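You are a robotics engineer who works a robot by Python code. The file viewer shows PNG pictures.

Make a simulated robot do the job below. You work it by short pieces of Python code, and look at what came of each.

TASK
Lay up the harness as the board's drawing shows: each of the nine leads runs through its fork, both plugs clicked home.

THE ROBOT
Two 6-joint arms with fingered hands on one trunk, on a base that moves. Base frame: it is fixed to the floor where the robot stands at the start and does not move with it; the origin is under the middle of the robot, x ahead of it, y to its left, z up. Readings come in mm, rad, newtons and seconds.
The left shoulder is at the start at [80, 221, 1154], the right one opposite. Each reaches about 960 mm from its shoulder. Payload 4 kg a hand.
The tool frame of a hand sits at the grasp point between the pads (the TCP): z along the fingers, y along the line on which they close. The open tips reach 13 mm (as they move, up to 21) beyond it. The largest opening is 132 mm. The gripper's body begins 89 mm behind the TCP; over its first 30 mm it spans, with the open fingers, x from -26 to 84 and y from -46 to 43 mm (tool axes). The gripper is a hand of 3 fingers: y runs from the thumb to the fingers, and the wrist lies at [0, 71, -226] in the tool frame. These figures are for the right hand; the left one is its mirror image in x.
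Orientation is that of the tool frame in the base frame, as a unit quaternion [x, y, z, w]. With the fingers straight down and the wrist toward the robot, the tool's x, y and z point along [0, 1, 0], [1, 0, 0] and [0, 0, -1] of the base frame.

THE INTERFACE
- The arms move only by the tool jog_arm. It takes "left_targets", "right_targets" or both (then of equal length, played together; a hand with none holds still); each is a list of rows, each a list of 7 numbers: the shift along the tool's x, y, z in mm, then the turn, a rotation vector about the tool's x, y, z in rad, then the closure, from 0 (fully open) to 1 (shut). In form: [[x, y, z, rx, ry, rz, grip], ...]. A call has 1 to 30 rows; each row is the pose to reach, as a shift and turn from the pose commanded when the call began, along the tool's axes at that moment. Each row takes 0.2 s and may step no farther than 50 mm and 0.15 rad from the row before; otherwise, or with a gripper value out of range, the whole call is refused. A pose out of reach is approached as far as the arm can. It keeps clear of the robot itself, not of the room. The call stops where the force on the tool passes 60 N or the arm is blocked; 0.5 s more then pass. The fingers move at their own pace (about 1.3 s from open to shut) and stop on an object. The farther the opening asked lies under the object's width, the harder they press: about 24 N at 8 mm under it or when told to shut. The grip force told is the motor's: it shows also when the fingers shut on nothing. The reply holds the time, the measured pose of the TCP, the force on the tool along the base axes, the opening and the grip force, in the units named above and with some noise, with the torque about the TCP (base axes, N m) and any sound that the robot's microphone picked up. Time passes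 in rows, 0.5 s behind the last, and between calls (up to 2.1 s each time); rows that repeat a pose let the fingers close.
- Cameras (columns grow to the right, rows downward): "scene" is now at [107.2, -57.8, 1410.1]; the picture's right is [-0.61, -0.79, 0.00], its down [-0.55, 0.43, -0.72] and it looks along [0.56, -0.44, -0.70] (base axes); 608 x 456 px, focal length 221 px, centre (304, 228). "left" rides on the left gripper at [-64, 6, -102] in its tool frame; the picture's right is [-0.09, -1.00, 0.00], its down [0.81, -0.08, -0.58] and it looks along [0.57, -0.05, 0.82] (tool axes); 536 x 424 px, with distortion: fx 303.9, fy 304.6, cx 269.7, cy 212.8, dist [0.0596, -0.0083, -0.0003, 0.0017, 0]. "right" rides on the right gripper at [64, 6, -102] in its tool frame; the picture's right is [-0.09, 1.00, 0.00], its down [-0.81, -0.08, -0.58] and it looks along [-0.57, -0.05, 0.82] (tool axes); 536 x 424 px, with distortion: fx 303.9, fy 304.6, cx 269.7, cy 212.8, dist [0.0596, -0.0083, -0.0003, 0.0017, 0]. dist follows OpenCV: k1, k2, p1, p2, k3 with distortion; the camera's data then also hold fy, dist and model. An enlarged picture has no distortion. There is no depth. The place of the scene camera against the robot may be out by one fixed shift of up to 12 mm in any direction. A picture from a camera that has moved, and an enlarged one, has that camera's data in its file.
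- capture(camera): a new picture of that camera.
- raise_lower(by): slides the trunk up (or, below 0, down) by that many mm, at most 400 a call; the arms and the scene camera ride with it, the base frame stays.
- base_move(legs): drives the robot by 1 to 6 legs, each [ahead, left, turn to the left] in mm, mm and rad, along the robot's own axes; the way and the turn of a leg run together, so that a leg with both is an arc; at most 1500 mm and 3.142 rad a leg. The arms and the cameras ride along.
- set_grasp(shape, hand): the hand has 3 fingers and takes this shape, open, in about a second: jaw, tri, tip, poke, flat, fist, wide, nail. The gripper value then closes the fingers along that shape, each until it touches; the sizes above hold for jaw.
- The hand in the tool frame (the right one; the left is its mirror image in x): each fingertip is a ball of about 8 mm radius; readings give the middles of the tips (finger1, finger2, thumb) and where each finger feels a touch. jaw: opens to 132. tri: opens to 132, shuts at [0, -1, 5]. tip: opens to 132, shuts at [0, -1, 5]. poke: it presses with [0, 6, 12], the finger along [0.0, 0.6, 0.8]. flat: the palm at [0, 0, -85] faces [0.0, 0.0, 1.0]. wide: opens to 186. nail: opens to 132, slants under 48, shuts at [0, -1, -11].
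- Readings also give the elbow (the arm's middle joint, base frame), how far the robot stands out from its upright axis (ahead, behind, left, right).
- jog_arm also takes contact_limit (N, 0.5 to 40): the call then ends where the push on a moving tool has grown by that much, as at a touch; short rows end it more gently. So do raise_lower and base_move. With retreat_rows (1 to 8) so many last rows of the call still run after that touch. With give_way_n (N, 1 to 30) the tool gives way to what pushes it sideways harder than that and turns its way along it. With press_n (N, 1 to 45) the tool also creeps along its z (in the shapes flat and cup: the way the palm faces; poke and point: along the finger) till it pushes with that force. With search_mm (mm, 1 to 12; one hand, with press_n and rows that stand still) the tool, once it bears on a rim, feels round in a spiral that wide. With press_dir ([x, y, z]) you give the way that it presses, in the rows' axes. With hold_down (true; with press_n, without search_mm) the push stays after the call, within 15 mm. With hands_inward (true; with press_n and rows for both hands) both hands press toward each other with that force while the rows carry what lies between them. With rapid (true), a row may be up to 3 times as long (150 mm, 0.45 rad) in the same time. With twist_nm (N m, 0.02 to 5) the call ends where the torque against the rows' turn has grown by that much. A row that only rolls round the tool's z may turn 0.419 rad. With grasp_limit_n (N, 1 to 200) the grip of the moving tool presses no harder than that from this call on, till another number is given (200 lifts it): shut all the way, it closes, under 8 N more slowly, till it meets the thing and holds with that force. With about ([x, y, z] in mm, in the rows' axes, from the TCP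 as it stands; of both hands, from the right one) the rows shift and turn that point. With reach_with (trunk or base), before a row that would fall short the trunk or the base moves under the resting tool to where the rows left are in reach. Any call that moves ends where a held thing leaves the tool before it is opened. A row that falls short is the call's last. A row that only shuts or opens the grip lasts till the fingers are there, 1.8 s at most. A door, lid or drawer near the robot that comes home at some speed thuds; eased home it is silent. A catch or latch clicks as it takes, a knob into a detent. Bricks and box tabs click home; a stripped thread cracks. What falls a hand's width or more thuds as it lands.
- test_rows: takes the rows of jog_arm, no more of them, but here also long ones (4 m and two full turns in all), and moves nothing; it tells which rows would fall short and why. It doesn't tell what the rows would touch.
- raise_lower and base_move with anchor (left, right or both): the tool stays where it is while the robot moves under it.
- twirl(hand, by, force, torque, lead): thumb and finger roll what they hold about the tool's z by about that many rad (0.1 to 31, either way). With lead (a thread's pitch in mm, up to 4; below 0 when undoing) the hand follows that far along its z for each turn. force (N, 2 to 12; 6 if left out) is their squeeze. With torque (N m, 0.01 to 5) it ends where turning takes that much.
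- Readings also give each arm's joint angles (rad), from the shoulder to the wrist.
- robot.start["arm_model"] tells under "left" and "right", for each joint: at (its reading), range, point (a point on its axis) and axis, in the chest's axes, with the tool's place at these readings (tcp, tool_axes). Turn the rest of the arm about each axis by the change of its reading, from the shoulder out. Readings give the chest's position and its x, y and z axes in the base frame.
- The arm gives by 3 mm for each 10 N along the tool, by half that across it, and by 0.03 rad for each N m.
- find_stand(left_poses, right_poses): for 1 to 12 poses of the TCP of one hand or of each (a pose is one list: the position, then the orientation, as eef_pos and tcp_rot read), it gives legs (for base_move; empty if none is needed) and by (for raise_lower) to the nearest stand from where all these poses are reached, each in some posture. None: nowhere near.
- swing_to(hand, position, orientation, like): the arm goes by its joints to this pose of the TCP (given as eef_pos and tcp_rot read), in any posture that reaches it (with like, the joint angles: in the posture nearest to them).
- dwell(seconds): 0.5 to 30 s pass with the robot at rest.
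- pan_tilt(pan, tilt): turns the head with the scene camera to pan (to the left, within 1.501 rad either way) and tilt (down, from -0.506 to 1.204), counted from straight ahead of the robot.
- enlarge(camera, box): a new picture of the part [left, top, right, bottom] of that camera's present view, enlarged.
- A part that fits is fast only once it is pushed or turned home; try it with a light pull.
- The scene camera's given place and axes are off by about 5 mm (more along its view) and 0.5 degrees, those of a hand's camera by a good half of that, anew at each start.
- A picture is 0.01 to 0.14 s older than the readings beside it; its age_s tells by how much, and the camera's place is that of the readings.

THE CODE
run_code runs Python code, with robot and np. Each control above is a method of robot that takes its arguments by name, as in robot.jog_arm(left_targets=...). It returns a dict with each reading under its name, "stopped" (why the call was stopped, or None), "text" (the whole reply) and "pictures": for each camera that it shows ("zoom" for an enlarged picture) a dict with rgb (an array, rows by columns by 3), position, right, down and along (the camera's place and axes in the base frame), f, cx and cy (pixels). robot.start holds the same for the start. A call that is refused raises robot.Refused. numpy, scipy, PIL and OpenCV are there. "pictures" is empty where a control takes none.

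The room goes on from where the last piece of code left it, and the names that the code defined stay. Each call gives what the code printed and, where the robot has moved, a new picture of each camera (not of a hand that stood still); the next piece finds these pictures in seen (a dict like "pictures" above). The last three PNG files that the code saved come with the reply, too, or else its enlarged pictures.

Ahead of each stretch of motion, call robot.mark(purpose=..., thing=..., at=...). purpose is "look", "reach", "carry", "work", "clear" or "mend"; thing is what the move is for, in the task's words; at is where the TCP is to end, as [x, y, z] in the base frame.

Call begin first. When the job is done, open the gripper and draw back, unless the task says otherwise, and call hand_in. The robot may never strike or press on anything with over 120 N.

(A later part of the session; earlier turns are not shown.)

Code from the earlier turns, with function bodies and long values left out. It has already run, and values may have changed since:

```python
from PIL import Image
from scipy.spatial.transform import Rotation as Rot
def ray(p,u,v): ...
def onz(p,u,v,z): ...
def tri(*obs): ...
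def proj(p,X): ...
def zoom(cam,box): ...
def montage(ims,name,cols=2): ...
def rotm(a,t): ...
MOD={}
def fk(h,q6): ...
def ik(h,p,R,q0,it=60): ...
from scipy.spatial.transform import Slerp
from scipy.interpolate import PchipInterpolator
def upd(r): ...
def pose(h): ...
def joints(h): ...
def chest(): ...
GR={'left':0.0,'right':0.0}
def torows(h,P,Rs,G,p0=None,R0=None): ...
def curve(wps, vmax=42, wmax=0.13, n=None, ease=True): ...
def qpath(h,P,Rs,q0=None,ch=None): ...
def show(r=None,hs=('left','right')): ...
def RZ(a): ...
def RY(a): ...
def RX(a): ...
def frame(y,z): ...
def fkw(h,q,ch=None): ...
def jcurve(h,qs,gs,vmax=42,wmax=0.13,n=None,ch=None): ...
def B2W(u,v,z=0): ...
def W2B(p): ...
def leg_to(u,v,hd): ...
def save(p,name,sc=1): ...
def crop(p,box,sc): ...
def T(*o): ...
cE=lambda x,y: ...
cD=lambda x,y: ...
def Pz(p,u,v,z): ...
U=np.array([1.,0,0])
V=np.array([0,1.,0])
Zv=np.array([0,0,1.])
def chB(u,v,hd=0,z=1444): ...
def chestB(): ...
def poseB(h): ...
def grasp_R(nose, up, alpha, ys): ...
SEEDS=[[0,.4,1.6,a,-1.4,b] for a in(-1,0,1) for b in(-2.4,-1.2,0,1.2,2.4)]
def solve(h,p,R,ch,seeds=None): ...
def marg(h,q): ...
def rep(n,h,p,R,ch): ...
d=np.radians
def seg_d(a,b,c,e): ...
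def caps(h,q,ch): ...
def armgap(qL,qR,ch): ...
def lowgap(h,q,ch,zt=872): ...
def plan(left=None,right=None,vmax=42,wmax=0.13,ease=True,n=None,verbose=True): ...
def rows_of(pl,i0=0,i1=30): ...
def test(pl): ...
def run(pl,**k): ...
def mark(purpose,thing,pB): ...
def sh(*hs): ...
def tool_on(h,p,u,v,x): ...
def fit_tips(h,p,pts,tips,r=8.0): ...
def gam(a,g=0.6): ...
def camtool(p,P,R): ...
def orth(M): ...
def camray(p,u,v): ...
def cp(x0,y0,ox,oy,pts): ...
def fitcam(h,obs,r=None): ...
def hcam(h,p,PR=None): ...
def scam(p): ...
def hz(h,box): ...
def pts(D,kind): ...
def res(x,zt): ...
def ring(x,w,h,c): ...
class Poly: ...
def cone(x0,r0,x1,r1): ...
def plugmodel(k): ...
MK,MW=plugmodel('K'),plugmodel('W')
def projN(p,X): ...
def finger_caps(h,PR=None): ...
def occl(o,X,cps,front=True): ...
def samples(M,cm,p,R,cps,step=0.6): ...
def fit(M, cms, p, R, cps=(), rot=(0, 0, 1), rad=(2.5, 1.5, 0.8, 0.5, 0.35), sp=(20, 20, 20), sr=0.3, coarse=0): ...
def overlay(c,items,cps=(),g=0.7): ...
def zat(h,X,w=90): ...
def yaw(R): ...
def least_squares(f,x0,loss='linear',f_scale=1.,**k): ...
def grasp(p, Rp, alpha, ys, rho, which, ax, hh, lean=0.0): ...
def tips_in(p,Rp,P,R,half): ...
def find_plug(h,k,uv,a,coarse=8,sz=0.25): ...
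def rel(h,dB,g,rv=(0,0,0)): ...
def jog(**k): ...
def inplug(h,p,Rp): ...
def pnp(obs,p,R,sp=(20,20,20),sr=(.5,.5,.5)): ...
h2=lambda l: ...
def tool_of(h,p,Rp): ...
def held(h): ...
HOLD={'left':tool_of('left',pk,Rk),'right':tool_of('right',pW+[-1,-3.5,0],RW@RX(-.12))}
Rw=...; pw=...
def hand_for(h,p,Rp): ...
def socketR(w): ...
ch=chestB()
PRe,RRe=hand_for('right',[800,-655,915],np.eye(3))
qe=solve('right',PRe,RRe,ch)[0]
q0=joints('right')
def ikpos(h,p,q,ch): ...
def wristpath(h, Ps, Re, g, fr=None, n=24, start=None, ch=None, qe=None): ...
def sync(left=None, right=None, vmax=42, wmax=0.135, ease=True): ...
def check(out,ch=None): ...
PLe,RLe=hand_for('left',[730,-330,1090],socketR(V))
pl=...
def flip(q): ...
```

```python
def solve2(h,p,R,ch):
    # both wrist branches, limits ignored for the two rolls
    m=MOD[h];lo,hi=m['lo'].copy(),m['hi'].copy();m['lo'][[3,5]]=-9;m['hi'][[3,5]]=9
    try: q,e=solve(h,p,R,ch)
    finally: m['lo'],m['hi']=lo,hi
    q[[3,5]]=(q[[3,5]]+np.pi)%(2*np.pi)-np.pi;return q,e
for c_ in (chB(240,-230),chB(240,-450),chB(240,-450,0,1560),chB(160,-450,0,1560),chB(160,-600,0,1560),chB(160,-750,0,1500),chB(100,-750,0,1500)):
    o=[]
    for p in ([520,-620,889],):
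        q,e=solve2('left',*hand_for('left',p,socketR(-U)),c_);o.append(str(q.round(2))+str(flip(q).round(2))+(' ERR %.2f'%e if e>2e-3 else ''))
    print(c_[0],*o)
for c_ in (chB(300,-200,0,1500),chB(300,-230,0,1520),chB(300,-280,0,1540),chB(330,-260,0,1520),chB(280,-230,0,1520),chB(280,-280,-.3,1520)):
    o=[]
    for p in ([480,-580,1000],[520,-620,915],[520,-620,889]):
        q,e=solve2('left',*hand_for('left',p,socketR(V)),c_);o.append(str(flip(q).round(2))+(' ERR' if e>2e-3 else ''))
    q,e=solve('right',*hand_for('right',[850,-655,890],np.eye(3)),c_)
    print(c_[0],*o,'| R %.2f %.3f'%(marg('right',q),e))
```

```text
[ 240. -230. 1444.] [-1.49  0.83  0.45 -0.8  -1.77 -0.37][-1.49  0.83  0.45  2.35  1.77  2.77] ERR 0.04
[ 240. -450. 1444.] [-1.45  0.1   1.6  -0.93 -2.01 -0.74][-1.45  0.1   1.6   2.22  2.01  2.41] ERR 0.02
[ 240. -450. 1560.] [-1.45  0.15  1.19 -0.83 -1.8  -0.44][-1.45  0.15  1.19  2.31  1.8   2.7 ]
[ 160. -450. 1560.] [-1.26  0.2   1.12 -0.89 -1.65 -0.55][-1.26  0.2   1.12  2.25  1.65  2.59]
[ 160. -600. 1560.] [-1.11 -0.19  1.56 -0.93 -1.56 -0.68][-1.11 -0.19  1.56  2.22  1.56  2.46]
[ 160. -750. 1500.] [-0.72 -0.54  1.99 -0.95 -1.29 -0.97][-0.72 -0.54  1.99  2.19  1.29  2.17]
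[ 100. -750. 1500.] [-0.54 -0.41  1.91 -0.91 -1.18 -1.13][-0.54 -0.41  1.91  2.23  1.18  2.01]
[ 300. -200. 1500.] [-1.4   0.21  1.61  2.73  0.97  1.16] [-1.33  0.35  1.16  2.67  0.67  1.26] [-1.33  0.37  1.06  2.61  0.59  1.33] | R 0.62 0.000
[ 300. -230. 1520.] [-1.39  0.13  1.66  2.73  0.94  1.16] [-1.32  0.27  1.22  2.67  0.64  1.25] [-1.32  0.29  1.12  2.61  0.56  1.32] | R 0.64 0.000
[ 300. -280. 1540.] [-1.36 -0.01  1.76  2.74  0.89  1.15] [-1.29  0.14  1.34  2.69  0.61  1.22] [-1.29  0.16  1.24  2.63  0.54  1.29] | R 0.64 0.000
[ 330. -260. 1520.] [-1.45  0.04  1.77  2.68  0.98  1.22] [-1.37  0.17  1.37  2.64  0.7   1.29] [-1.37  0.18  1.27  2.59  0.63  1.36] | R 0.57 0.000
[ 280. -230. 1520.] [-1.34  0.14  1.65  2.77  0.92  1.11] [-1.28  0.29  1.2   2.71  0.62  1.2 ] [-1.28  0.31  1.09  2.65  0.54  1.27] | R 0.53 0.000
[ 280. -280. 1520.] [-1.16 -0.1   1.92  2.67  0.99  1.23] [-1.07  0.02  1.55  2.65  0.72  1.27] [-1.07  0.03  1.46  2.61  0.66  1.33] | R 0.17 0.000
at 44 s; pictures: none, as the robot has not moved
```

```python
q0=joints('left');qL=flip(solve2('left',*hand_for('left',[480,-580,1000],RZ(.15)@socketR(V)),chB(240,-230,0,1540))[0]);print(qL)
for t in np.linspace(0,1,7):
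    p=np.array([975,-296,929])+(np.array([730,-330,1090])-[975,-296,929])*min(1,t*2) if t<=.5 else np.array([730,-330,1090])+(np.array([480,-580,1000])-[730,-330,1090])*(t-.5)*2
    q=ikpos('left',p,q0+(qL-q0)*t,ch);x,R,P=fkw('left',q,ch);Rp=R@HOLD['left'][1]
    print(round(t,2),x.round(0),q.round(2),'z',R[:,2].round(2),'nose',Rp[:,0].round(2),'w',Rp[:,2].round(2))
for w_ in([1.0,-.7,1.5],[1.3,-.4,1.3],[1.3,-.8,1.5],[.8,-.8,2.]):
    q=ikpos('left',[730,-330,1090],np.r_[q0[:3],w_],ch);x,R,P=fkw('left',q,ch);Rp=R@HOLD['left'][1]
    print(q.round(2),'z',R[:,2].round(2),'nose',Rp[:,0].round(2),'w',Rp[:,2].round(2))
```

```text
[-1.305  0.161  1.561  2.649  0.904  1.271]
0.0 [ 975. -296.  929.] [-0.43  0.41  1.13  0.51 -0.7   1.02] z [ 0.87 -0.   -0.5 ] nose [ 1.   -0.08 -0.  ] w [0.01 0.16 0.99]
0.17 [ 893. -307.  983.] [-0.49  0.12  1.53  0.86 -0.44  1.06] z [ 0.91 -0.11 -0.39] nose [0.99 0.06 0.09] w [-0.11  0.59  0.8 ]
0.33 [ 812. -319. 1036.] [-0.61 -0.08  1.8   1.22 -0.17  1.1 ] z [ 0.91 -0.22 -0.36] nose [ 0.99  0.16 -0.02] w [-0.14  0.88  0.46]
0.5 [ 730. -330. 1090.] [-0.77 -0.23  2.05  1.58  0.1   1.14] z [ 0.85 -0.36 -0.39] nose [ 0.96  0.13 -0.25] w [-0.12  0.99  0.07]
0.67 [ 647. -413. 1060.] [-1.02 -0.21  2.05  1.93  0.37  1.19] z [ 0.63 -0.56 -0.54] nose [ 0.81 -0.07 -0.59] w [-0.04  0.99 -0.17]
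0.83 [ 563. -497. 1030.] [-1.21 -0.09  1.98  2.29  0.64  1.23] z [ 0.33 -0.67 -0.67] nose [ 0.48 -0.2  -0.85] w [-0.07  0.96 -0.27]
1.0 [ 480. -580. 1000.] [-1.31  0.12  1.8   2.65  0.9   1.27] z [-0.04 -0.65 -0.76] nose [ 0.05 -0.19 -0.98] w [-0.13  0.97 -0.19]
[-0.53 -0.18  2.14  1.   -0.7   1.5 ] z [ 0.73 -0.48 -0.49] nose [ 0.97 -0.17 -0.15] w [0.22 0.84 0.49]
[-0.59 -0.23  2.08  1.3  -0.4   1.3 ] z [ 0.78 -0.49 -0.39] nose [ 0.99 -0.08 -0.14] w [0.12 0.95 0.29]
[-0.42 -0.15  2.08  1.3  -0.8   1.5 ] z [ 0.59 -0.63 -0.5 ] nose [ 0.92 -0.29 -0.27] w [0.37 0.89 0.28]
[-0.52 -0.1   2.17  0.8  -0.8   2.  ] z [ 0.59 -0.47 -0.66] nose [ 0.9  -0.13 -0.43] w [0.29 0.89 0.35]
at 44 s; pictures: none, as the robot has not moved
```

```python
qh=ikpos('left',[735,-335,1090],np.r_[q0[:3],2.05,.55,1.2],ch);xh,Rh,_=fkw('left',qh,ch)
pl=sync(left=wristpath('left',[[960,-250,1010],[880,-220,1070],[795,-270,1090],xh],Rh,1,qe=qh),right=wristpath('right',[[615,-385,1000],[690,-520,1010],[760,-625,975],PRe],RRe,1));test(pl)
print(qpath('left',*pl['left'][:2],ch=ch)[0][::2].round(2))
print(robot.test_rows(**rows_of(pl,0,17))['text'])
```

```text
left rows 30 ikerr 0.000 marg 0.46 dq 0.10 low 80 qend [-0.82 -0.15  2.1   2.05  0.55  1.2 ]
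right rows 30 ikerr 0.000 marg 0.08 dq 0.20 low 124 qend [ 0.38  0.44  1.35 -0.39 -1.64 -2.25]
armgap 41 at 0
dist [398. 391. 382. 373. 363. 355. 360. 366. 371. 374. 375. 376. 375. 374. 370.]
every row is in reach
[[-0.42  0.39  1.16  0.53 -0.69  1.01]
 [-0.41  0.34  1.25  0.62 -0.62  1.03]
 [-0.39  0.28  1.34  0.73 -0.53  1.04]
 [-0.38  0.23  1.42  0.85 -0.43  1.05]
 [-0.38  0.16  1.53  0.99 -0.32  1.07]
 [-0.4   0.06  1.68  1.13 -0.2   1.09]
 [-0.43 -0.03  1.8   1.27 -0.09  1.11]
 [-0.48 -0.09  1.88  1.42  0.02  1.1 ]
 [-0.55 -0.13  1.94  1.52  0.11  1.12]
 [-0.62 -0.15  1.99  1.62  0.2   1.14]
 [-0.67 -0.17  2.02  1.72  0.28  1.16]
 [-0.72 -0.17  2.05  1.81  0.35  1.17]
 [-0.76 -0.17  2.07  1.9   0.42  1.18]
 [-0.8  -0.16  2.09  1.97  0.49  1.19]
 [-0.82 -0.15  2.1   2.04  0.54  1.2 ]]
every row is in reach
left fingertips at the last pose, as now bent (base frame): [[724.0, -472.0, 1092.0], [715.0, -483.0, 1067.0], [722.0, -486.0, 1092.0]]
right fingertips at the last pose, as now bent (base frame): [[538.0, -770.0, 997.0], [543.0, -793.0, 1005.0], [526.0, -785.0, 986.0]]
at 44 s; pictures: scene
```

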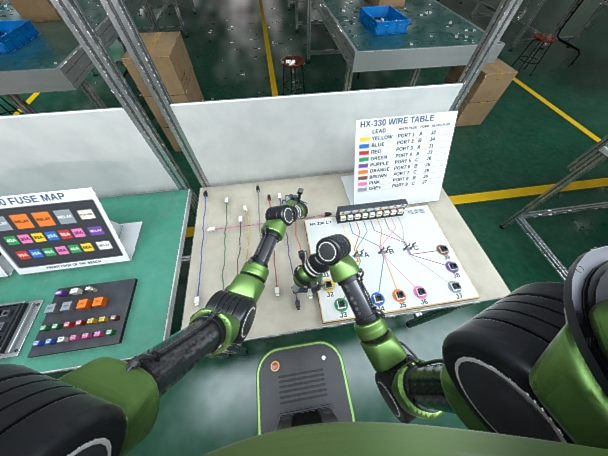

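```python
qh=ikpos('left',[745,-378,1090],np.r_[q0[:3],2.05,.55,1.2],ch);xh,Rh,_=fkw('left',qh,ch)
pl=sync(left=wristpath('left',[[945,-260,1010],[865,-250,1070],[795,-310,1090],xh],Rh,1,qe=qh),right=wristpath('right',[[615,-385,1000],[690,-520,1010],[760,-625,975],PRe],RRe,1))
mark('carry','orange lead',PRe)
r=run(pl);sh();show()
cR=hz('right',[190,90,370,290]);save(cR,'b.png',2)
sv=zoom('scene',[270,180,440,308]);save(sv,'a.png',1.5)
```

```text
left rows 30 ikerr 0.000 marg 0.56 dq 0.09 low 80 qend [-0.86 -0.06  2.01  2.05  0.55  1.2 ]
right rows 30 ikerr 0.000 marg 0.08 dq 0.20 low 124 qend [ 0.38  0.44  1.35 -0.39 -1.64 -2.25]
armgap 41 at 0
dist [398. 388. 375. 358. 340. 325. 327. 333. 336. 337. 337. 336. 336. 334. 331.]
["left joints allow a turn about the tool's z of: [0.175, -2.443]", "right joints allow a turn about the tool's z of: [0.698, -0.698]"]
t 50.7 left [ 746.3 -381.  1090.7] F [-0.4  0.4  0.3] w 7.3 gf 24.0 tips [[-11.5, -2.2, -0.2], [12.3, 14.3, 5.1], [-0.8, -8.8, 3.0]] [('left_touch', [None, [8.7, 9.2, 4.1], [1.5, -3.6, 2.9]])]
t 50.7 right [ 793.2 -660.8  925.2] F [ 0.3 -0.5 -0.7] w 14.2 gf 24.7 tips [[12.0, 9.3, 3.6], [-11.6, 15.0, 5.2], [0.2, -9.7, 0.0]] [('right_touch', [[8.9, 7.0, 10.8], [-10.9, 9.7, 4.5], [-0.5, -2.9, 1.9]])]
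t 50.7 stopped None base [159.7, -290.9, -0.304] chest [161.7, -290.6, 1442.3]
left [600.4, -584.5, 1090.7] [-0.418, 0.777, -0.458, 0.106] F [-0.3, 0.5, 0.3] w 7.3 24.0 q [-0.871 -0.052  2.007  2.049  0.562  1.194]
right [562.5, -865.7, 925.2] [0.052, 0.987, 0.15, -0.041] F [0.1, -0.6, -0.7] w 14.2 24.7 q [ 0.384  0.44   1.363 -0.384 -1.637 -2.244]
at 51 s; pictures: scene, right, left, b.png, a.png
```

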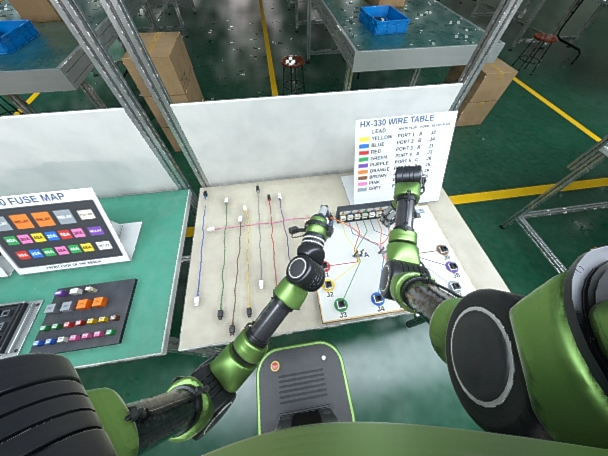

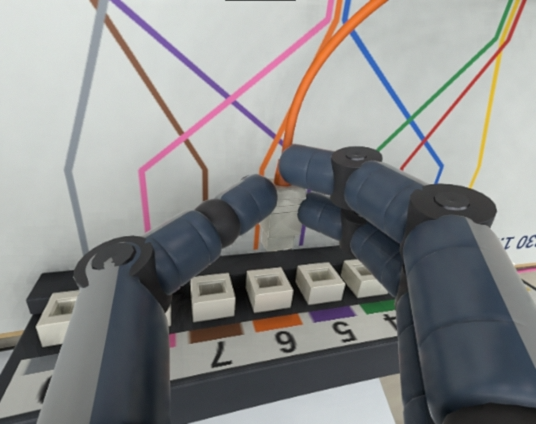

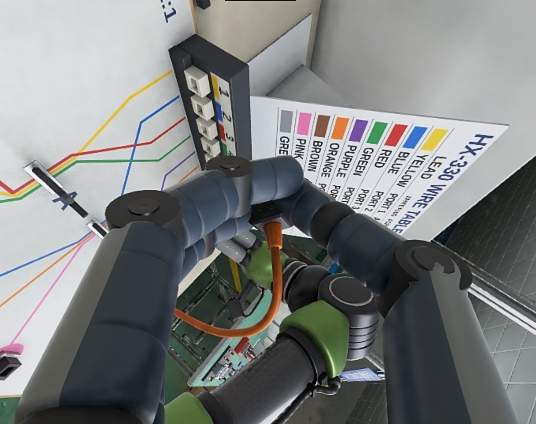

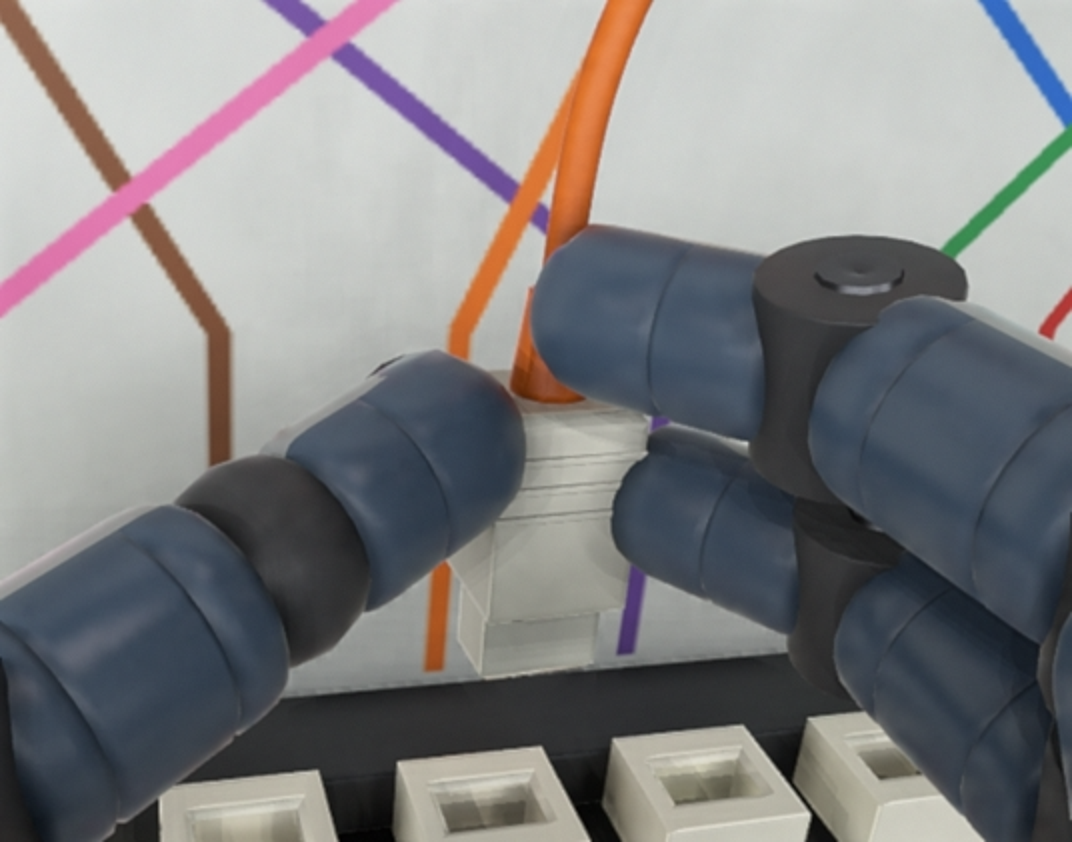

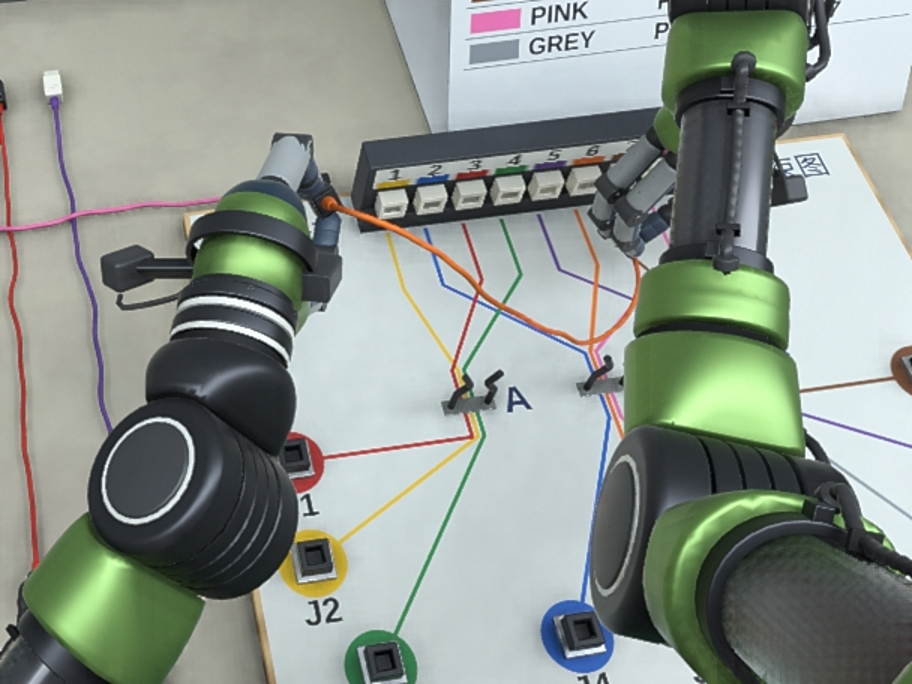

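```python
cP=hz('right',[180,235,360,340]);save(cP,'a.png',2.4);print(cP['rgb'].shape)
cR=hz('right',[225,170,335,257])
p_,R_=held('right');p2,R2,e=fit(MW,cR,p_,R_,finger_caps('right'),rot=(1,1,1),rad=(.8,.5,.35),sp=(1,1,1),sr=.05)
print(p_,p2,np.degrees(Rot.from_matrix(R_).as_rotvec()),np.degrees(Rot.from_matrix(R2).as_rotvec()),e)
montage([overlay(cR,[(MW,p_,R_)],g=1.5),overlay(cR,[(MW,p2,R2)],finger_caps('right'),g=1.5)],'b.png')
```

```text
(421, 536, 3)
[ 802.865 -654.926  915.531] [ 803.046 -654.936  915.641] [ 0.121 -0.222 -0.014] [-3.375 -0.466 -0.422] 0.04819713179891273
at 51 s; pictures: a.png, b.png
```

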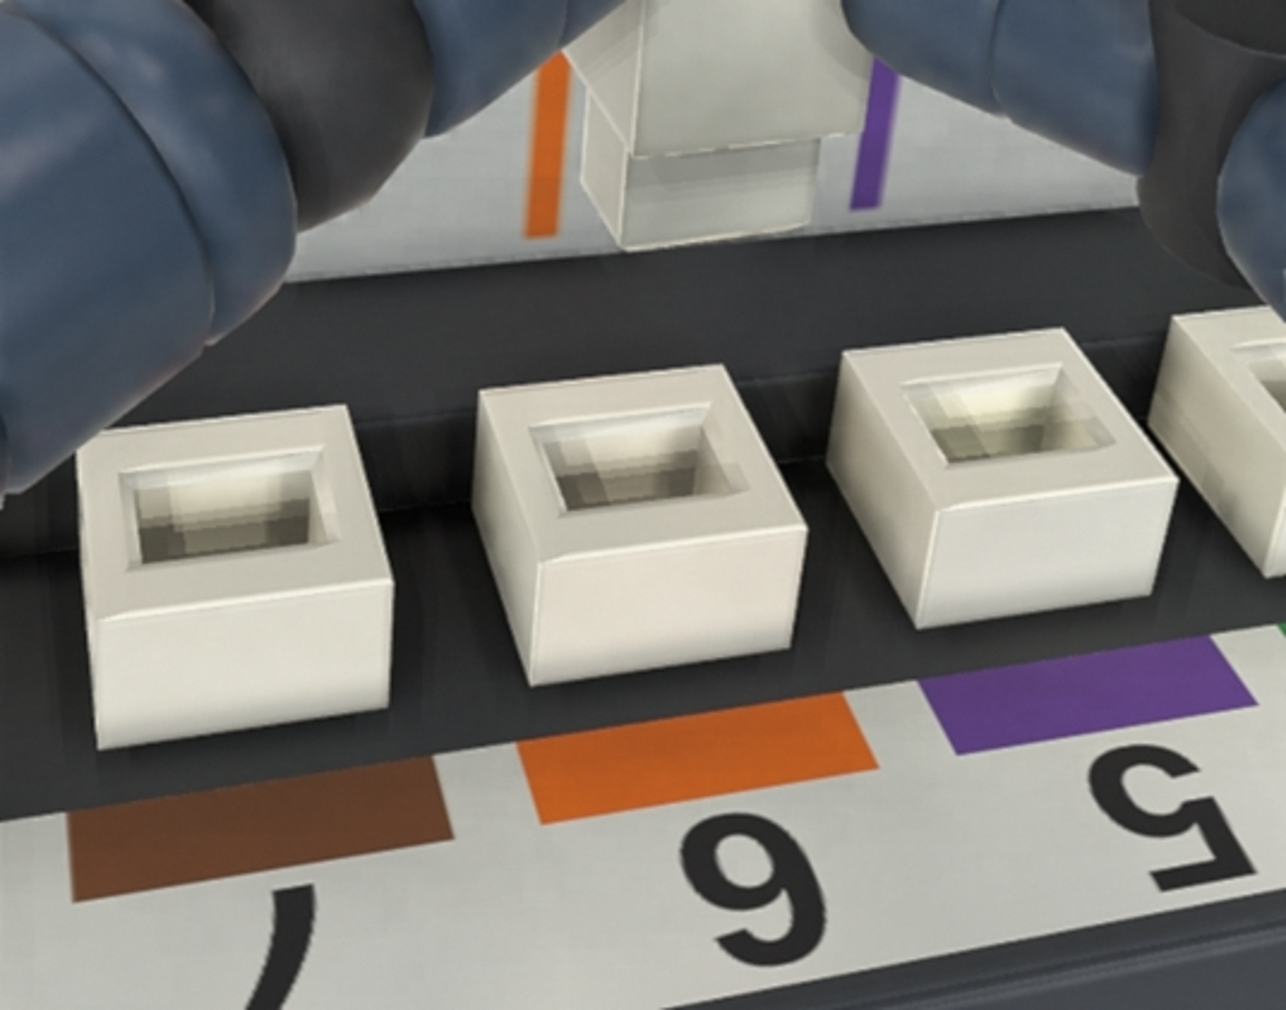

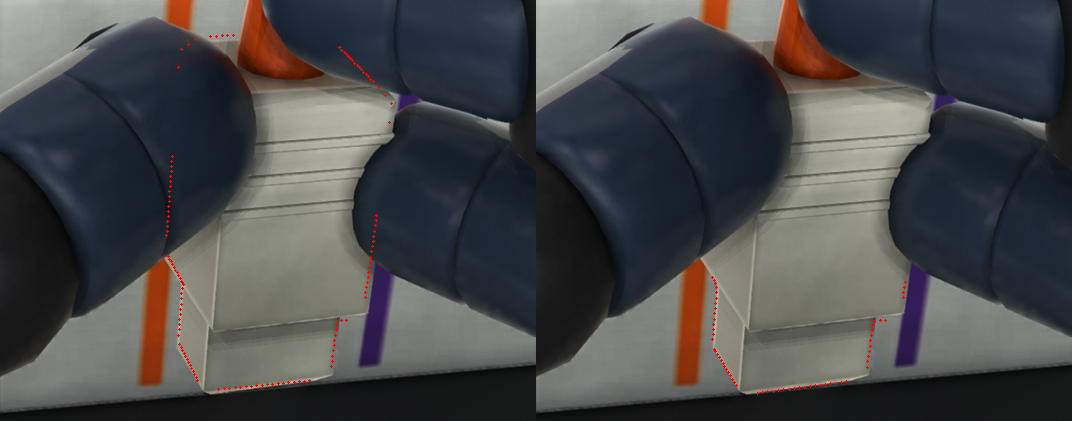

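```python
O={7:dict(bl=(346,405),tr=(97,619),tl=(394,581),Tr=(98,749),Tl=(388,707)),
   6:dict(br=(480,391),bl=(723,365),tr=(538,561),tl=(807,527),Tr=(532,686),Tl=(791,647),Br=(473,510)),
   5:dict(br=(843,352),bl=(1062,328),tr=(938,510),tl=(1176,478),Tr=(919,629),Tl=(1151,595),Br=(828,466))}
def res(x):
    p=x[:3];R=RZ(x[3]);w,h,L=x[4:7];o=[]
    for n,dd in O.items():
        for k,uv in dd.items():
            X=np.array([L if k[0].isupper() else 0,(6-n)*32+(w/2 if k[1]=='l' else -w/2),h/2 if k[0].lower()=='t' else -h/2])
            o+=list(projN(cP,(p+R@X)[None])[0]-np.array(uv)/2.4)
    return np.array(o)
s=least_squares(res,[861,-655,890,0,24,18,14]);print(s.x.round(2),np.degrees(s.x[3]),s.fun.std())
P6=s.x[:3].copy()
def onu(c,u,v,x): o,dd=ray(c,u,v);return o+dd*(x-o[0])/dd[0]
print([(onu(cP,u/2.4,v/2.4,P6[0])-P6).round(1) for u,v in[(529,426),(712,403),(558,516),(750,489)]])
for z in(860,862,864): a=onz(cP,541/2.4,237/2.4,z);b=onz(cP,866/2.4,208/2.4,z);print(a.round(1),b.round(1),np.linalg.norm(a-b))
```

```text
[ 857.17 -651.01  899.38   -0.01   21.     20.65   12.23] -0.4578809053735706 0.48839808861817147
[array([ 0. , -7.6, -5.3]), array([ 0. ,  7.9, -5.5]), array([ 0. , -8. ,  5.6]), array([0. , 7.5, 5.4])]
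[ 862.4 -648.8  860. ] [ 862.6 -615.2  860. ] 33.61525673371845
[ 861.1 -649.4  862. ] [ 861.2 -616.2  862. ] 33.21814723702311
[ 859.7 -650.   864. ] [ 859.9 -617.2  864. ] 32.821037740327775
at 51 s; pictures: none, as the robot has not moved
```

```python
ZB=868.;BY=RZ(d(-.45))
HOLD['right']=tool_of('right',p2,R2)
def port(n): return P6+BY@np.array([0,(6-n)*32.,0])
def boxV(x0,x1,w,h,y0=0): return [(x,y0+a*w/2,b*h/2) for x in(x0,x1) for a in(1,-1) for b in(1,-1)]
def rect(x,w,h,y0=0): 
    c_=[(x,y0+a*w/2,b*h/2) for a,b in((1,1),(1,-1),(-1,-1),(-1,1))];return [(c_[i],c_[(i+1)%4]) for i in range(4)]
def headermodel(ks): return dict(polys=[Poly(boxV(0,12.2,21,20.7,32*k)) for k in ks],segs=[])
def plug_caps(p,R): return [(p-R[:,0]*8,p+R[:,0]*8,12.5),(p+R[:,0]*8,p+R[:,0]*16,9),(p-R[:,0]*8,p-R[:,0]*60,6)]
Pt,Rt=hand_for('right',port(6)+[-23.2,0,0],BY)
pl=plan(right=[(Pt+[-8,0,3],Rt,1),(Pt,Rt,1)],vmax=14)
mark('carry','white plug of the orange lead',Pt)
r=run(pl);sh('right')
def look_port(h,n,ks=(-1,0,1),others=(),rad=(2,1.2,.7,.4)):
    p_,R_=held(h);cps=finger_caps(h);c=zat(h,p_+R_[:,0]*8,120)
    p,R,e=fit(MW,c,p_,R_,cps,rot=(1,1,1),rad=(.9,.6,.4,.35),sp=(1,1,1),sr=.05)
    MH=headermodel(ks);c2=zat(h,port(n),230);cp2=cps+plug_caps(p,R)+[x for k in others for x in plug_caps(port(k)-BY[:,0]*11,BY)]
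    pp,Rp,e2=fit(MH,c2,port(n),BY,cp2,rot=(0,0,1),rad=rad,sp=(3,3,3),sr=.01)
    print('plug moved in hand',(p-p_).round(1),'rot',np.degrees(Rot.from_matrix(BY.T@R).as_rotvec()).round(1),'res %.2f %.2f'%(e,e2),'port off',(pp-port(n)).round(1),'nose tip - port',(p+R[:,0]*20.1-pp).round(1))
    return p,R,pp,[overlay(c,[(MW,p,R)],cps,1.),overlay(c2,[(MH,pp,Rp)],cp2,1.)]
p2,R2,pp,ims=look_port('right',6);montage(ims,'a.png')
```

```text
right rows 5 ikerr 0.000 marg 0.38 dq 0.06 low 96 qend [ 0.38  0.55  1.13 -0.33 -1.56 -2.2 ]
armgap 129
["right joints allow a turn about the tool's z of: [1.047, -0.698]"]
t 52.2 right [ 823.3 -658.6  909.9] F [ 0.3 -0.  -0.5] w 14.2 gf 24.6 tips [[12.0, 9.3, 3.6], [-11.6, 15.0, 5.2], [0.2, -9.7, 0.0]] [('right_touch', [[8.9, 6.4, 10.9], [-10.6, 9.3, 4.0], [-2.0, -3.0, 2.5]])]
plug moved in hand [-0.3 -0.1  0.1] rot [-1.  -1.7 -0.3] res 0.05 0.00 port off [-0.9 -0.5  0.7] nose tip - port [-3.4 -1.1  1.3]
at 52 s; pictures: scene, right, a.png
```

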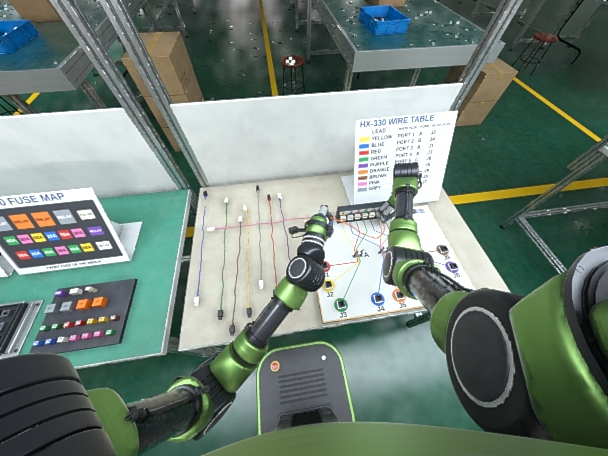

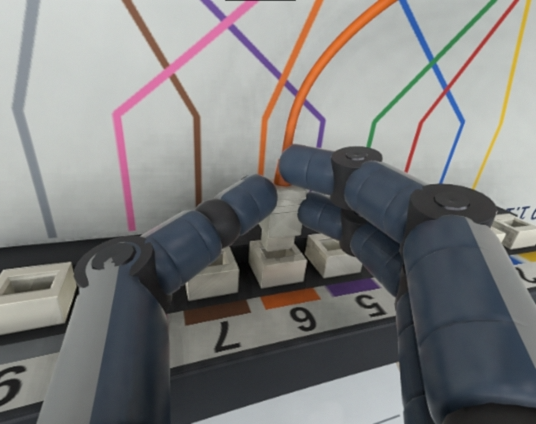

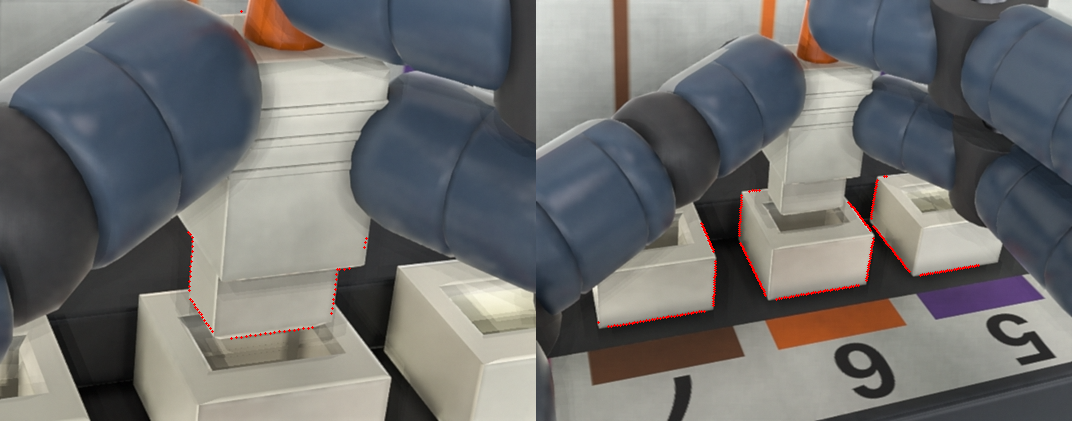

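```python
HOLD['right']=tool_of('right',p2,R2);P0=poseB('right')[0]
mark('work','white plug of the orange lead into port 6',P0+[12.5,1.1,-1.1])
r=jog(right_targets=[rel('right',[x,1.1,-1.1],1) for x in(1,3.5,6,8.5,11,13,15)],contact_limit=10);sh('right');print(poseB('right')[0]-P0)
p2,R2,pp,ims=look_port('right',6);montage(ims,'a.png')
```

```text
["stopped in row 7 (right hand): the force on the tool changed by as much as was asked; the commanded pose now lies on the row's line, as far along as the tool got"]
t 54.5 right [ 832.7 -656.8  907.6] F [-3.4 -1.4  1.1] w 13.9 gf 23.9 tips [[12.0, 9.3, 3.6], [-11.6, 15.0, 5.2], [0.1, -8.7, 0.4]] [('right_touch', [[9.6, 6.8, 11.0], [-9.6, 10.7, 4.5], [-1.5, -3.4, 2.2]])]
[ 9.371  1.852 -2.3  ]
plug moved in hand [-0.  -0.2 -0. ] rot [-2.  -0.3  1.5] res 0.08 0.01 port off [-0.3 -0.4  0. ] nose tip - port [ 5.2  1.1 -1. ]
at 55 s; pictures: scene, right, a.png
```

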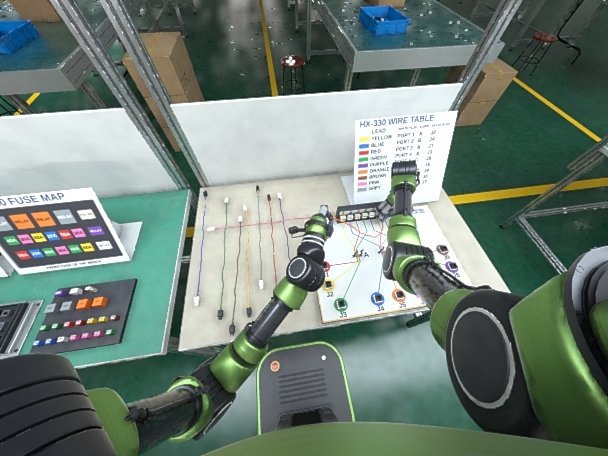

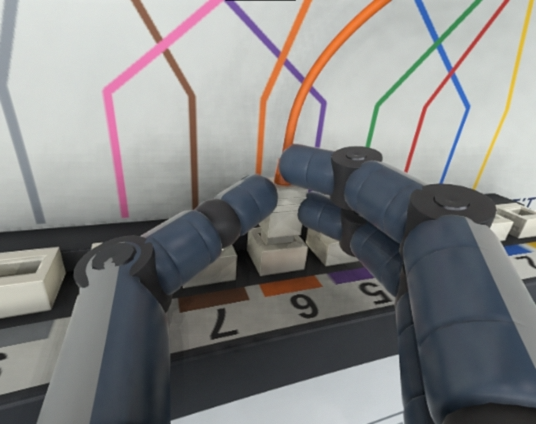

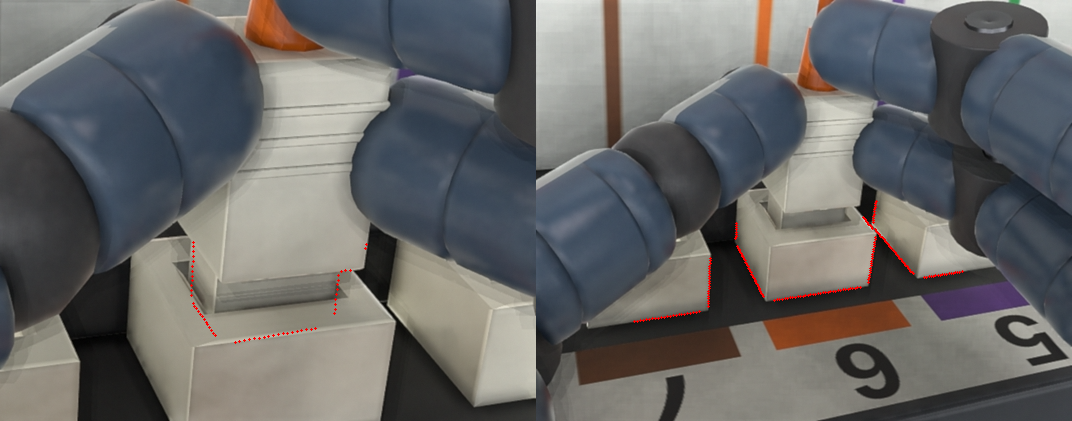

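```python
P0=poseB('right')[0]
r=jog(right_targets=[rel('right',[x,-.5,.6],1) for x in(2,4,6,8,10)],contact_limit=22);sh('right');print(poseB('right')[0]-P0)
save(zat('right',port(6),120),'a.png')
```

```text
['heard: snap']
t 56.3 right [ 837.3 -656.5  908.9] F [-12.6  -2.7   0.6] w 13.6 gf 23.5 tips [[12.0, 9.3, 3.6], [-11.6, 15.0, 5.2], [0.1, -8.7, 0.4]] [('right_touch', [[10.3, 7.1, 11.9], [-10.5, 10.3, 3.8], [-0.2, -2.7, 2.6]])]
[4.624 0.279 1.3  ]
at 57 s; pictures: scene, right, a.png
```

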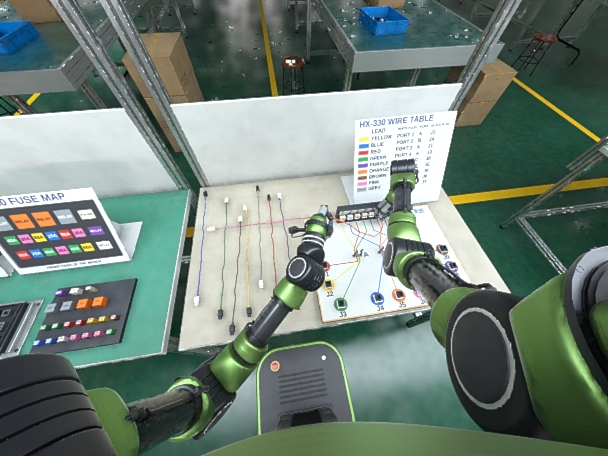

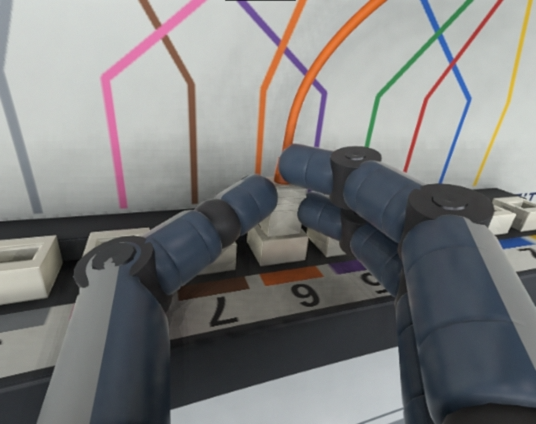

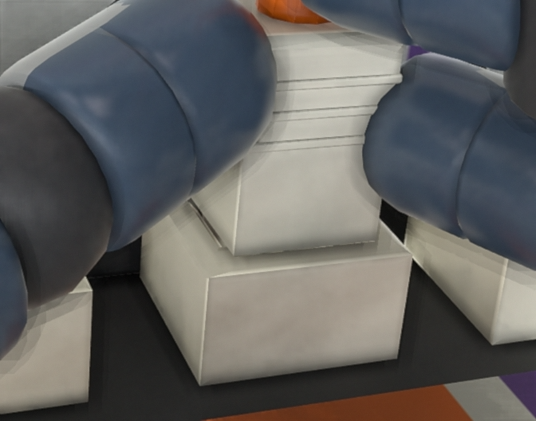

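```python
P0=poseB('right')[0]
mark('work','white plug of the orange lead, light pull',P0+[-2,0,0])
r=jog(right_targets=[rel('right',[x,-.4,0],1) for x in(-3,-5.5,-7,-7)]);sh('right');print(poseB('right')[0]-P0)
c=zat('right',port(6),260);Image.fromarray(overlay(c,[(MW,port(k)-BY[:,0]*11,BY) for k in(5,6,7)],g=1.)).resize((1072,842)).save('a.png')
inplug('right',port(6)-BY[:,0]*11,BY)
```

```text
[]
t 57.7 right [ 836.9 -656.2  909.2] F [-0.  -2.9 -1.6] w 13.6 gf 24.1 tips [[12.0, 9.3, 3.6], [-11.6, 15.0, 5.2], [0.3, -9.2, 0.4]] [('right_touch', [[9.9, 7.5, 11.2], [-10.4, 10.2, 4.3], [-1.4, -3.6, 3.3]])]
[-0.405  0.293  0.3  ]
right tips [[-23.1, 1.8, 10.8], [-1.4, 12.7, 9.1], [-8.0, -13.7, 6.3]] touch [[-22.0, 3.0, 2.9], [-1.6, 7.7, 8.3], [-7.8, -7.3, 5.4]]
at 58 s; pictures: scene, a.png
```

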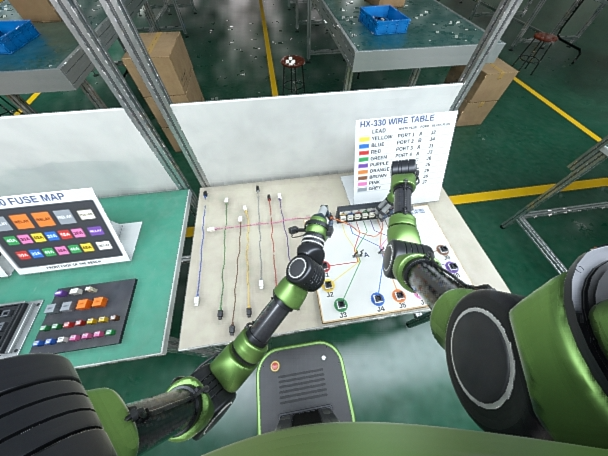

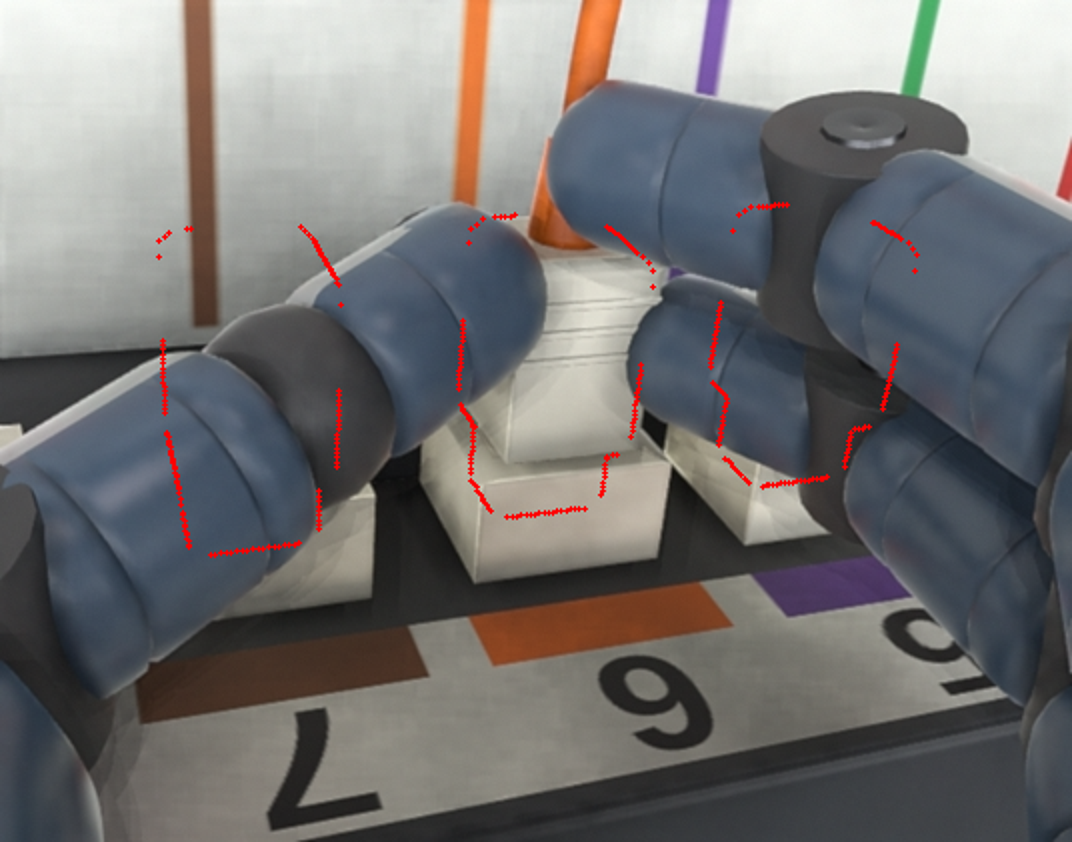

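```python
def ontool(c,h,u,v,x):
    P,R=poseB(h);o,dd=ray(c,u,v);o=R.T@(o-P);dd=R.T@dd;return (o+dd*(x-o[0])/dd[0]).round(1)
print('thumb',[ontool(c,'right',u/2,v/2,.3).tolist() for u,v in[(468,282),(305,395),(200,470),(90,560)]])
print('finger1',[ontool(c,'right',u/2,v/2,12).tolist() for u,v in[(622,152),(760,185)]],ontool(c,'right',863/2,125/2,21))
print('finger2',[ontool(c,'right',u/2,v/2,-11.6).tolist() for u,v in[(700,350),(810,405),(920,500),(1030,590)]])
P0=poseB('right')[0]
r=jog(right_targets=[rel('right',[x,0,0],1) for x in(-2.5,-2.5)]);sh('right');print(poseB('right')[0]-P0)
```

```text
thumb [[0.3, -7.4, 2.3], [0.3, -21.1, -14.4], [0.3, -28.4, -23.7], [0.3, -34.8, -33.5]]
finger1 [[12.0, 8.2, 3.8], [12.0, 19.5, -4.9]] [ 21.   25.7 -13.7]
finger2 [[-11.6, 15.3, 4.8], [-11.6, 24.6, -5.7], [-11.6, 31.2, -20.2], [-11.6, 36.8, -31.4]]
[]
t 58.1 right [ 836.7 -655.7  908.2] F [ 2.3 -2.6 -2.2] w 13.5 gf 24.0 tips [[12.0, 9.3, 3.6], [-11.6, 15.0, 5.2], [0.3, -9.2, 0.4]] [('right_touch', [[10.5, 6.2, 11.2], [-9.7, 9.6, 4.0], [-1.3, -3.7, 3.2]])]
[-0.148  0.478 -1.   ]
at 58 s; pictures: scene
```

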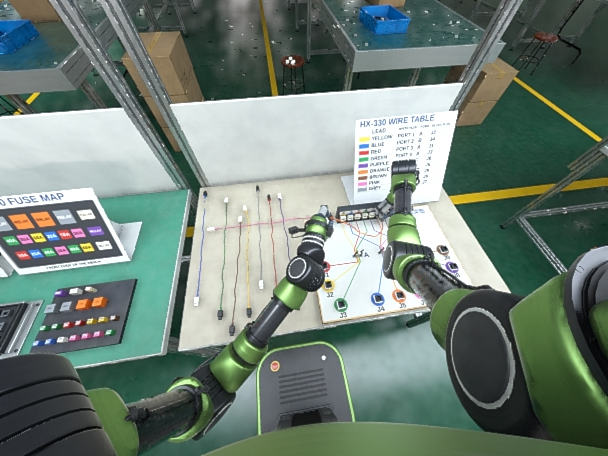

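```python
PR_,RR_=poseB('right');PL_,RL_=poseB('left')
mark('clear','white plug of the orange lead',PR_+[-5,0,125])
r=jog(right_targets=[rel('right',[1,0,0],.82),rel('right',[1,0,0],.8),rel('right',[0,0,8],.8),rel('right',[-3,0,22],.8),rel('right',[-6,0,32],.8)],
      left_targets=[rel('left',x,1) for x in([0,-4,-5],[-3,-14,-17],[-8,-28,-34],[-13,-42,-50],[-15,-48,-56])])
sh()
if not r['stopped']:
    r=upd(robot.raise_lower(by=96));sh()
fB=zat('left',[693,-620,890],110);fS=zat('scene',[693,-520,890],45);montage([fB['rgb'],fS['rgb']],'a.png')
```

```text
[]
t 59.9 left [ 729.6 -428.5 1034.7] F [-0.3 -0.6  1. ] w 7.3 gf 23.8 tips [[-11.5, -2.2, -0.2], [12.3, 14.3, 5.1], [-0.8, -8.8, 3.0]] [('left_touch', [None, [9.9, 9.7, 4.1], [2.4, -3.7, 2.7]])]
t 59.9 right [ 827.4 -655.3  940.6] F [-0.4  0.2  1. ] w 26.5 gf 0.1 tips [[11.6, 21.0, 5.1], [-11.8, 21.4, 5.4], [0.2, -21.9, 4.7]] []
t 61.6 left [ 730.2 -427.9 1130.4] F [-0.8 -0.1 -0.1] w 7.2 gf 24.2 tips [[-11.5, -2.2, -0.2], [12.3, 14.3, 5.1], [-0.8, -8.8, 3.0]] [('left_touch', [None, [8.9, 10.0, 4.5], [2.1, -4.1, 3.0]])]
t 61.6 right [ 827.7 -655.4 1036.1] F [-1.  -0.   0.2] w 26.5 gf 0.1 tips [[11.6, 21.0, 5.1], [-11.8, 21.4, 5.4], [0.2, -21.9, 4.7]] []
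at 62 s; pictures: scene, right, left, a.png
```

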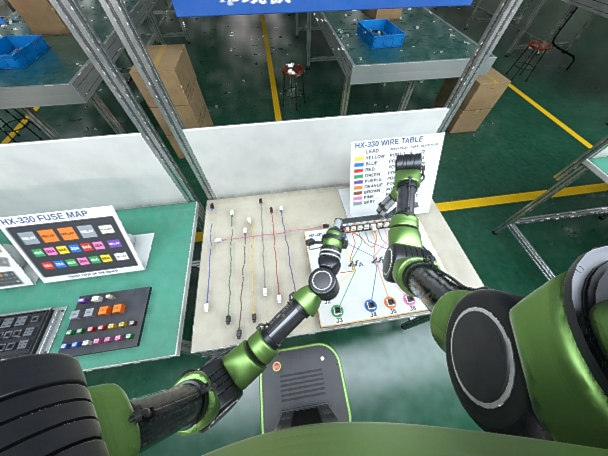

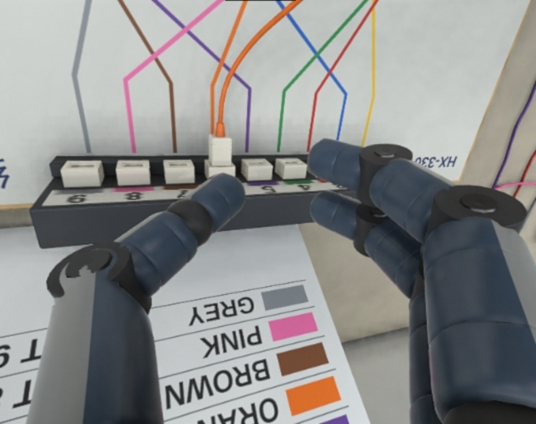

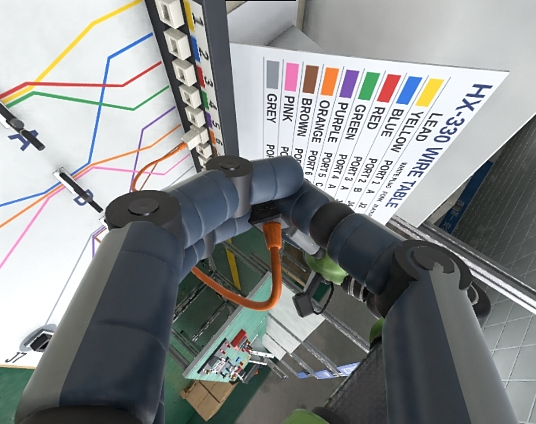

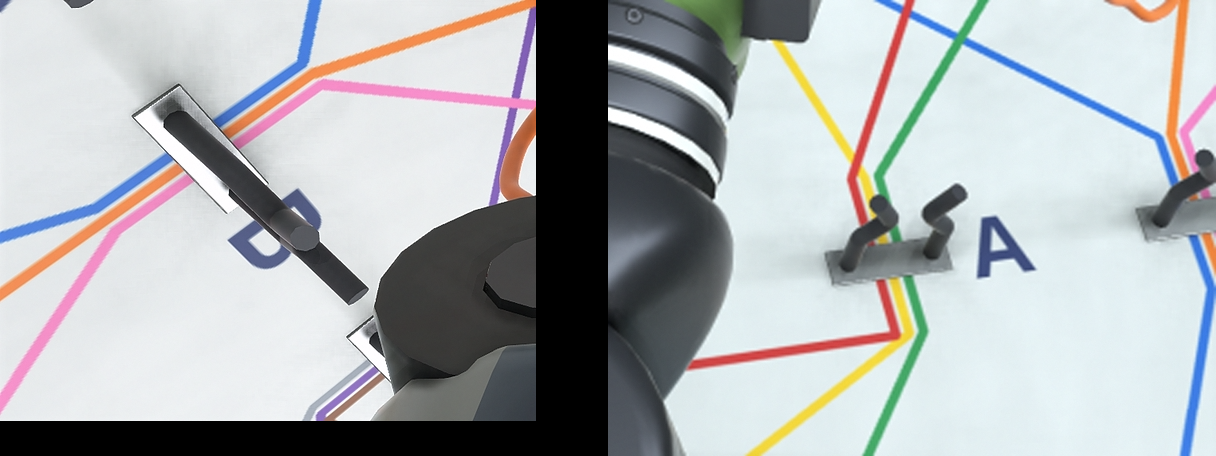

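```python
FA=onz(fS,888-608,261,ZB+1.5);print(FA)
for e in[(848,267),(857,245),(888,218),(878,203),(931,254),(942,232),(929,215),(960,190)]: print((onu(fS,e[0]-608,e[1],FA[0])-FA).round(1),end=' ')
print('\nB',[onz(fB,*e,ZB+1.5).round(1) for e in[(132,116),(179,85),(228,212),(268,182)]])
ch=chestB()
Rs_=socketR(V)
for p,yw in(([600,-600,1110],.15),([540,-591,1030],.15),([505,-590,945],.1),([519,-617,925],0)):
    q,e=solve2('left',*hand_for('left',p,RZ(yw)@BY@Rs_),ch);print(p,flip(q).round(2),e,fkw('left',q,ch)[2][4].round(0))
for p in([720,-800,1060],[680,-850,1060],[620,-850,1080]): rep('R wait','right',p,grasp_R(-U,Zv,0,1),ch)
```

```text
[ 694.037 -513.401  869.5  ]
[ 0.  13.5  0. ] [ 0.  13.7 18.1] [ 0.   7.1 37. ] [ 0.  12.9 50.6] [  0.  -14.4   0.4] [  0.  -14.4  18.3] [ 0.  -6.9 34.4] [  0.  -13.5  51.2] 
B [array([ 689.8, -598.5,  869.5]), array([ 701.3, -598.8,  869.5]), array([ 690.2, -638.4,  869.5]), array([ 701.6, -638.2,  869.5])]
[600, -600, 1110] [-1.08  0.38  1.59  2.91  1.05  0.92] 5.175022789633637e-05 [ 555. -454. 1301.]
[540, -591, 1030] [-1.18  0.24  1.54  2.78  0.91  1.09] 7.69476763629726e-07 [ 495. -446. 1221.]
[505, -590, 945] [-1.24  0.21  1.34  2.68  0.69  1.23] 9.09407560308952e-06 [ 468. -442. 1136.]
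[519, -617, 925] [-1.2   0.32  1.13  2.8   0.54  1.08] 9.392145579509375e-05 [ 496. -466. 1116.]
R wait                right  [ 0.81  0.59  1.21  0.61 -2.01  1.04] err 0.307 marg 0.00 elbow [ 483. -626. 1249.] wrist [ 718. -874. 1291.]
R wait                right  [ 0.92  0.63  1.15  0.55 -2.01  0.91] err 0.358 marg 0.00 elbow [ 470. -652. 1258.] wrist [ 677. -924. 1293.]
R wait                right  [ 1.02  0.54  1.4   0.58 -2.01  0.92] err 0.592 marg 0.00 elbow [ 436. -645. 1238.] wrist [ 609. -928. 1327.]
at 62 s; pictures: none, as the robot has not moved
```

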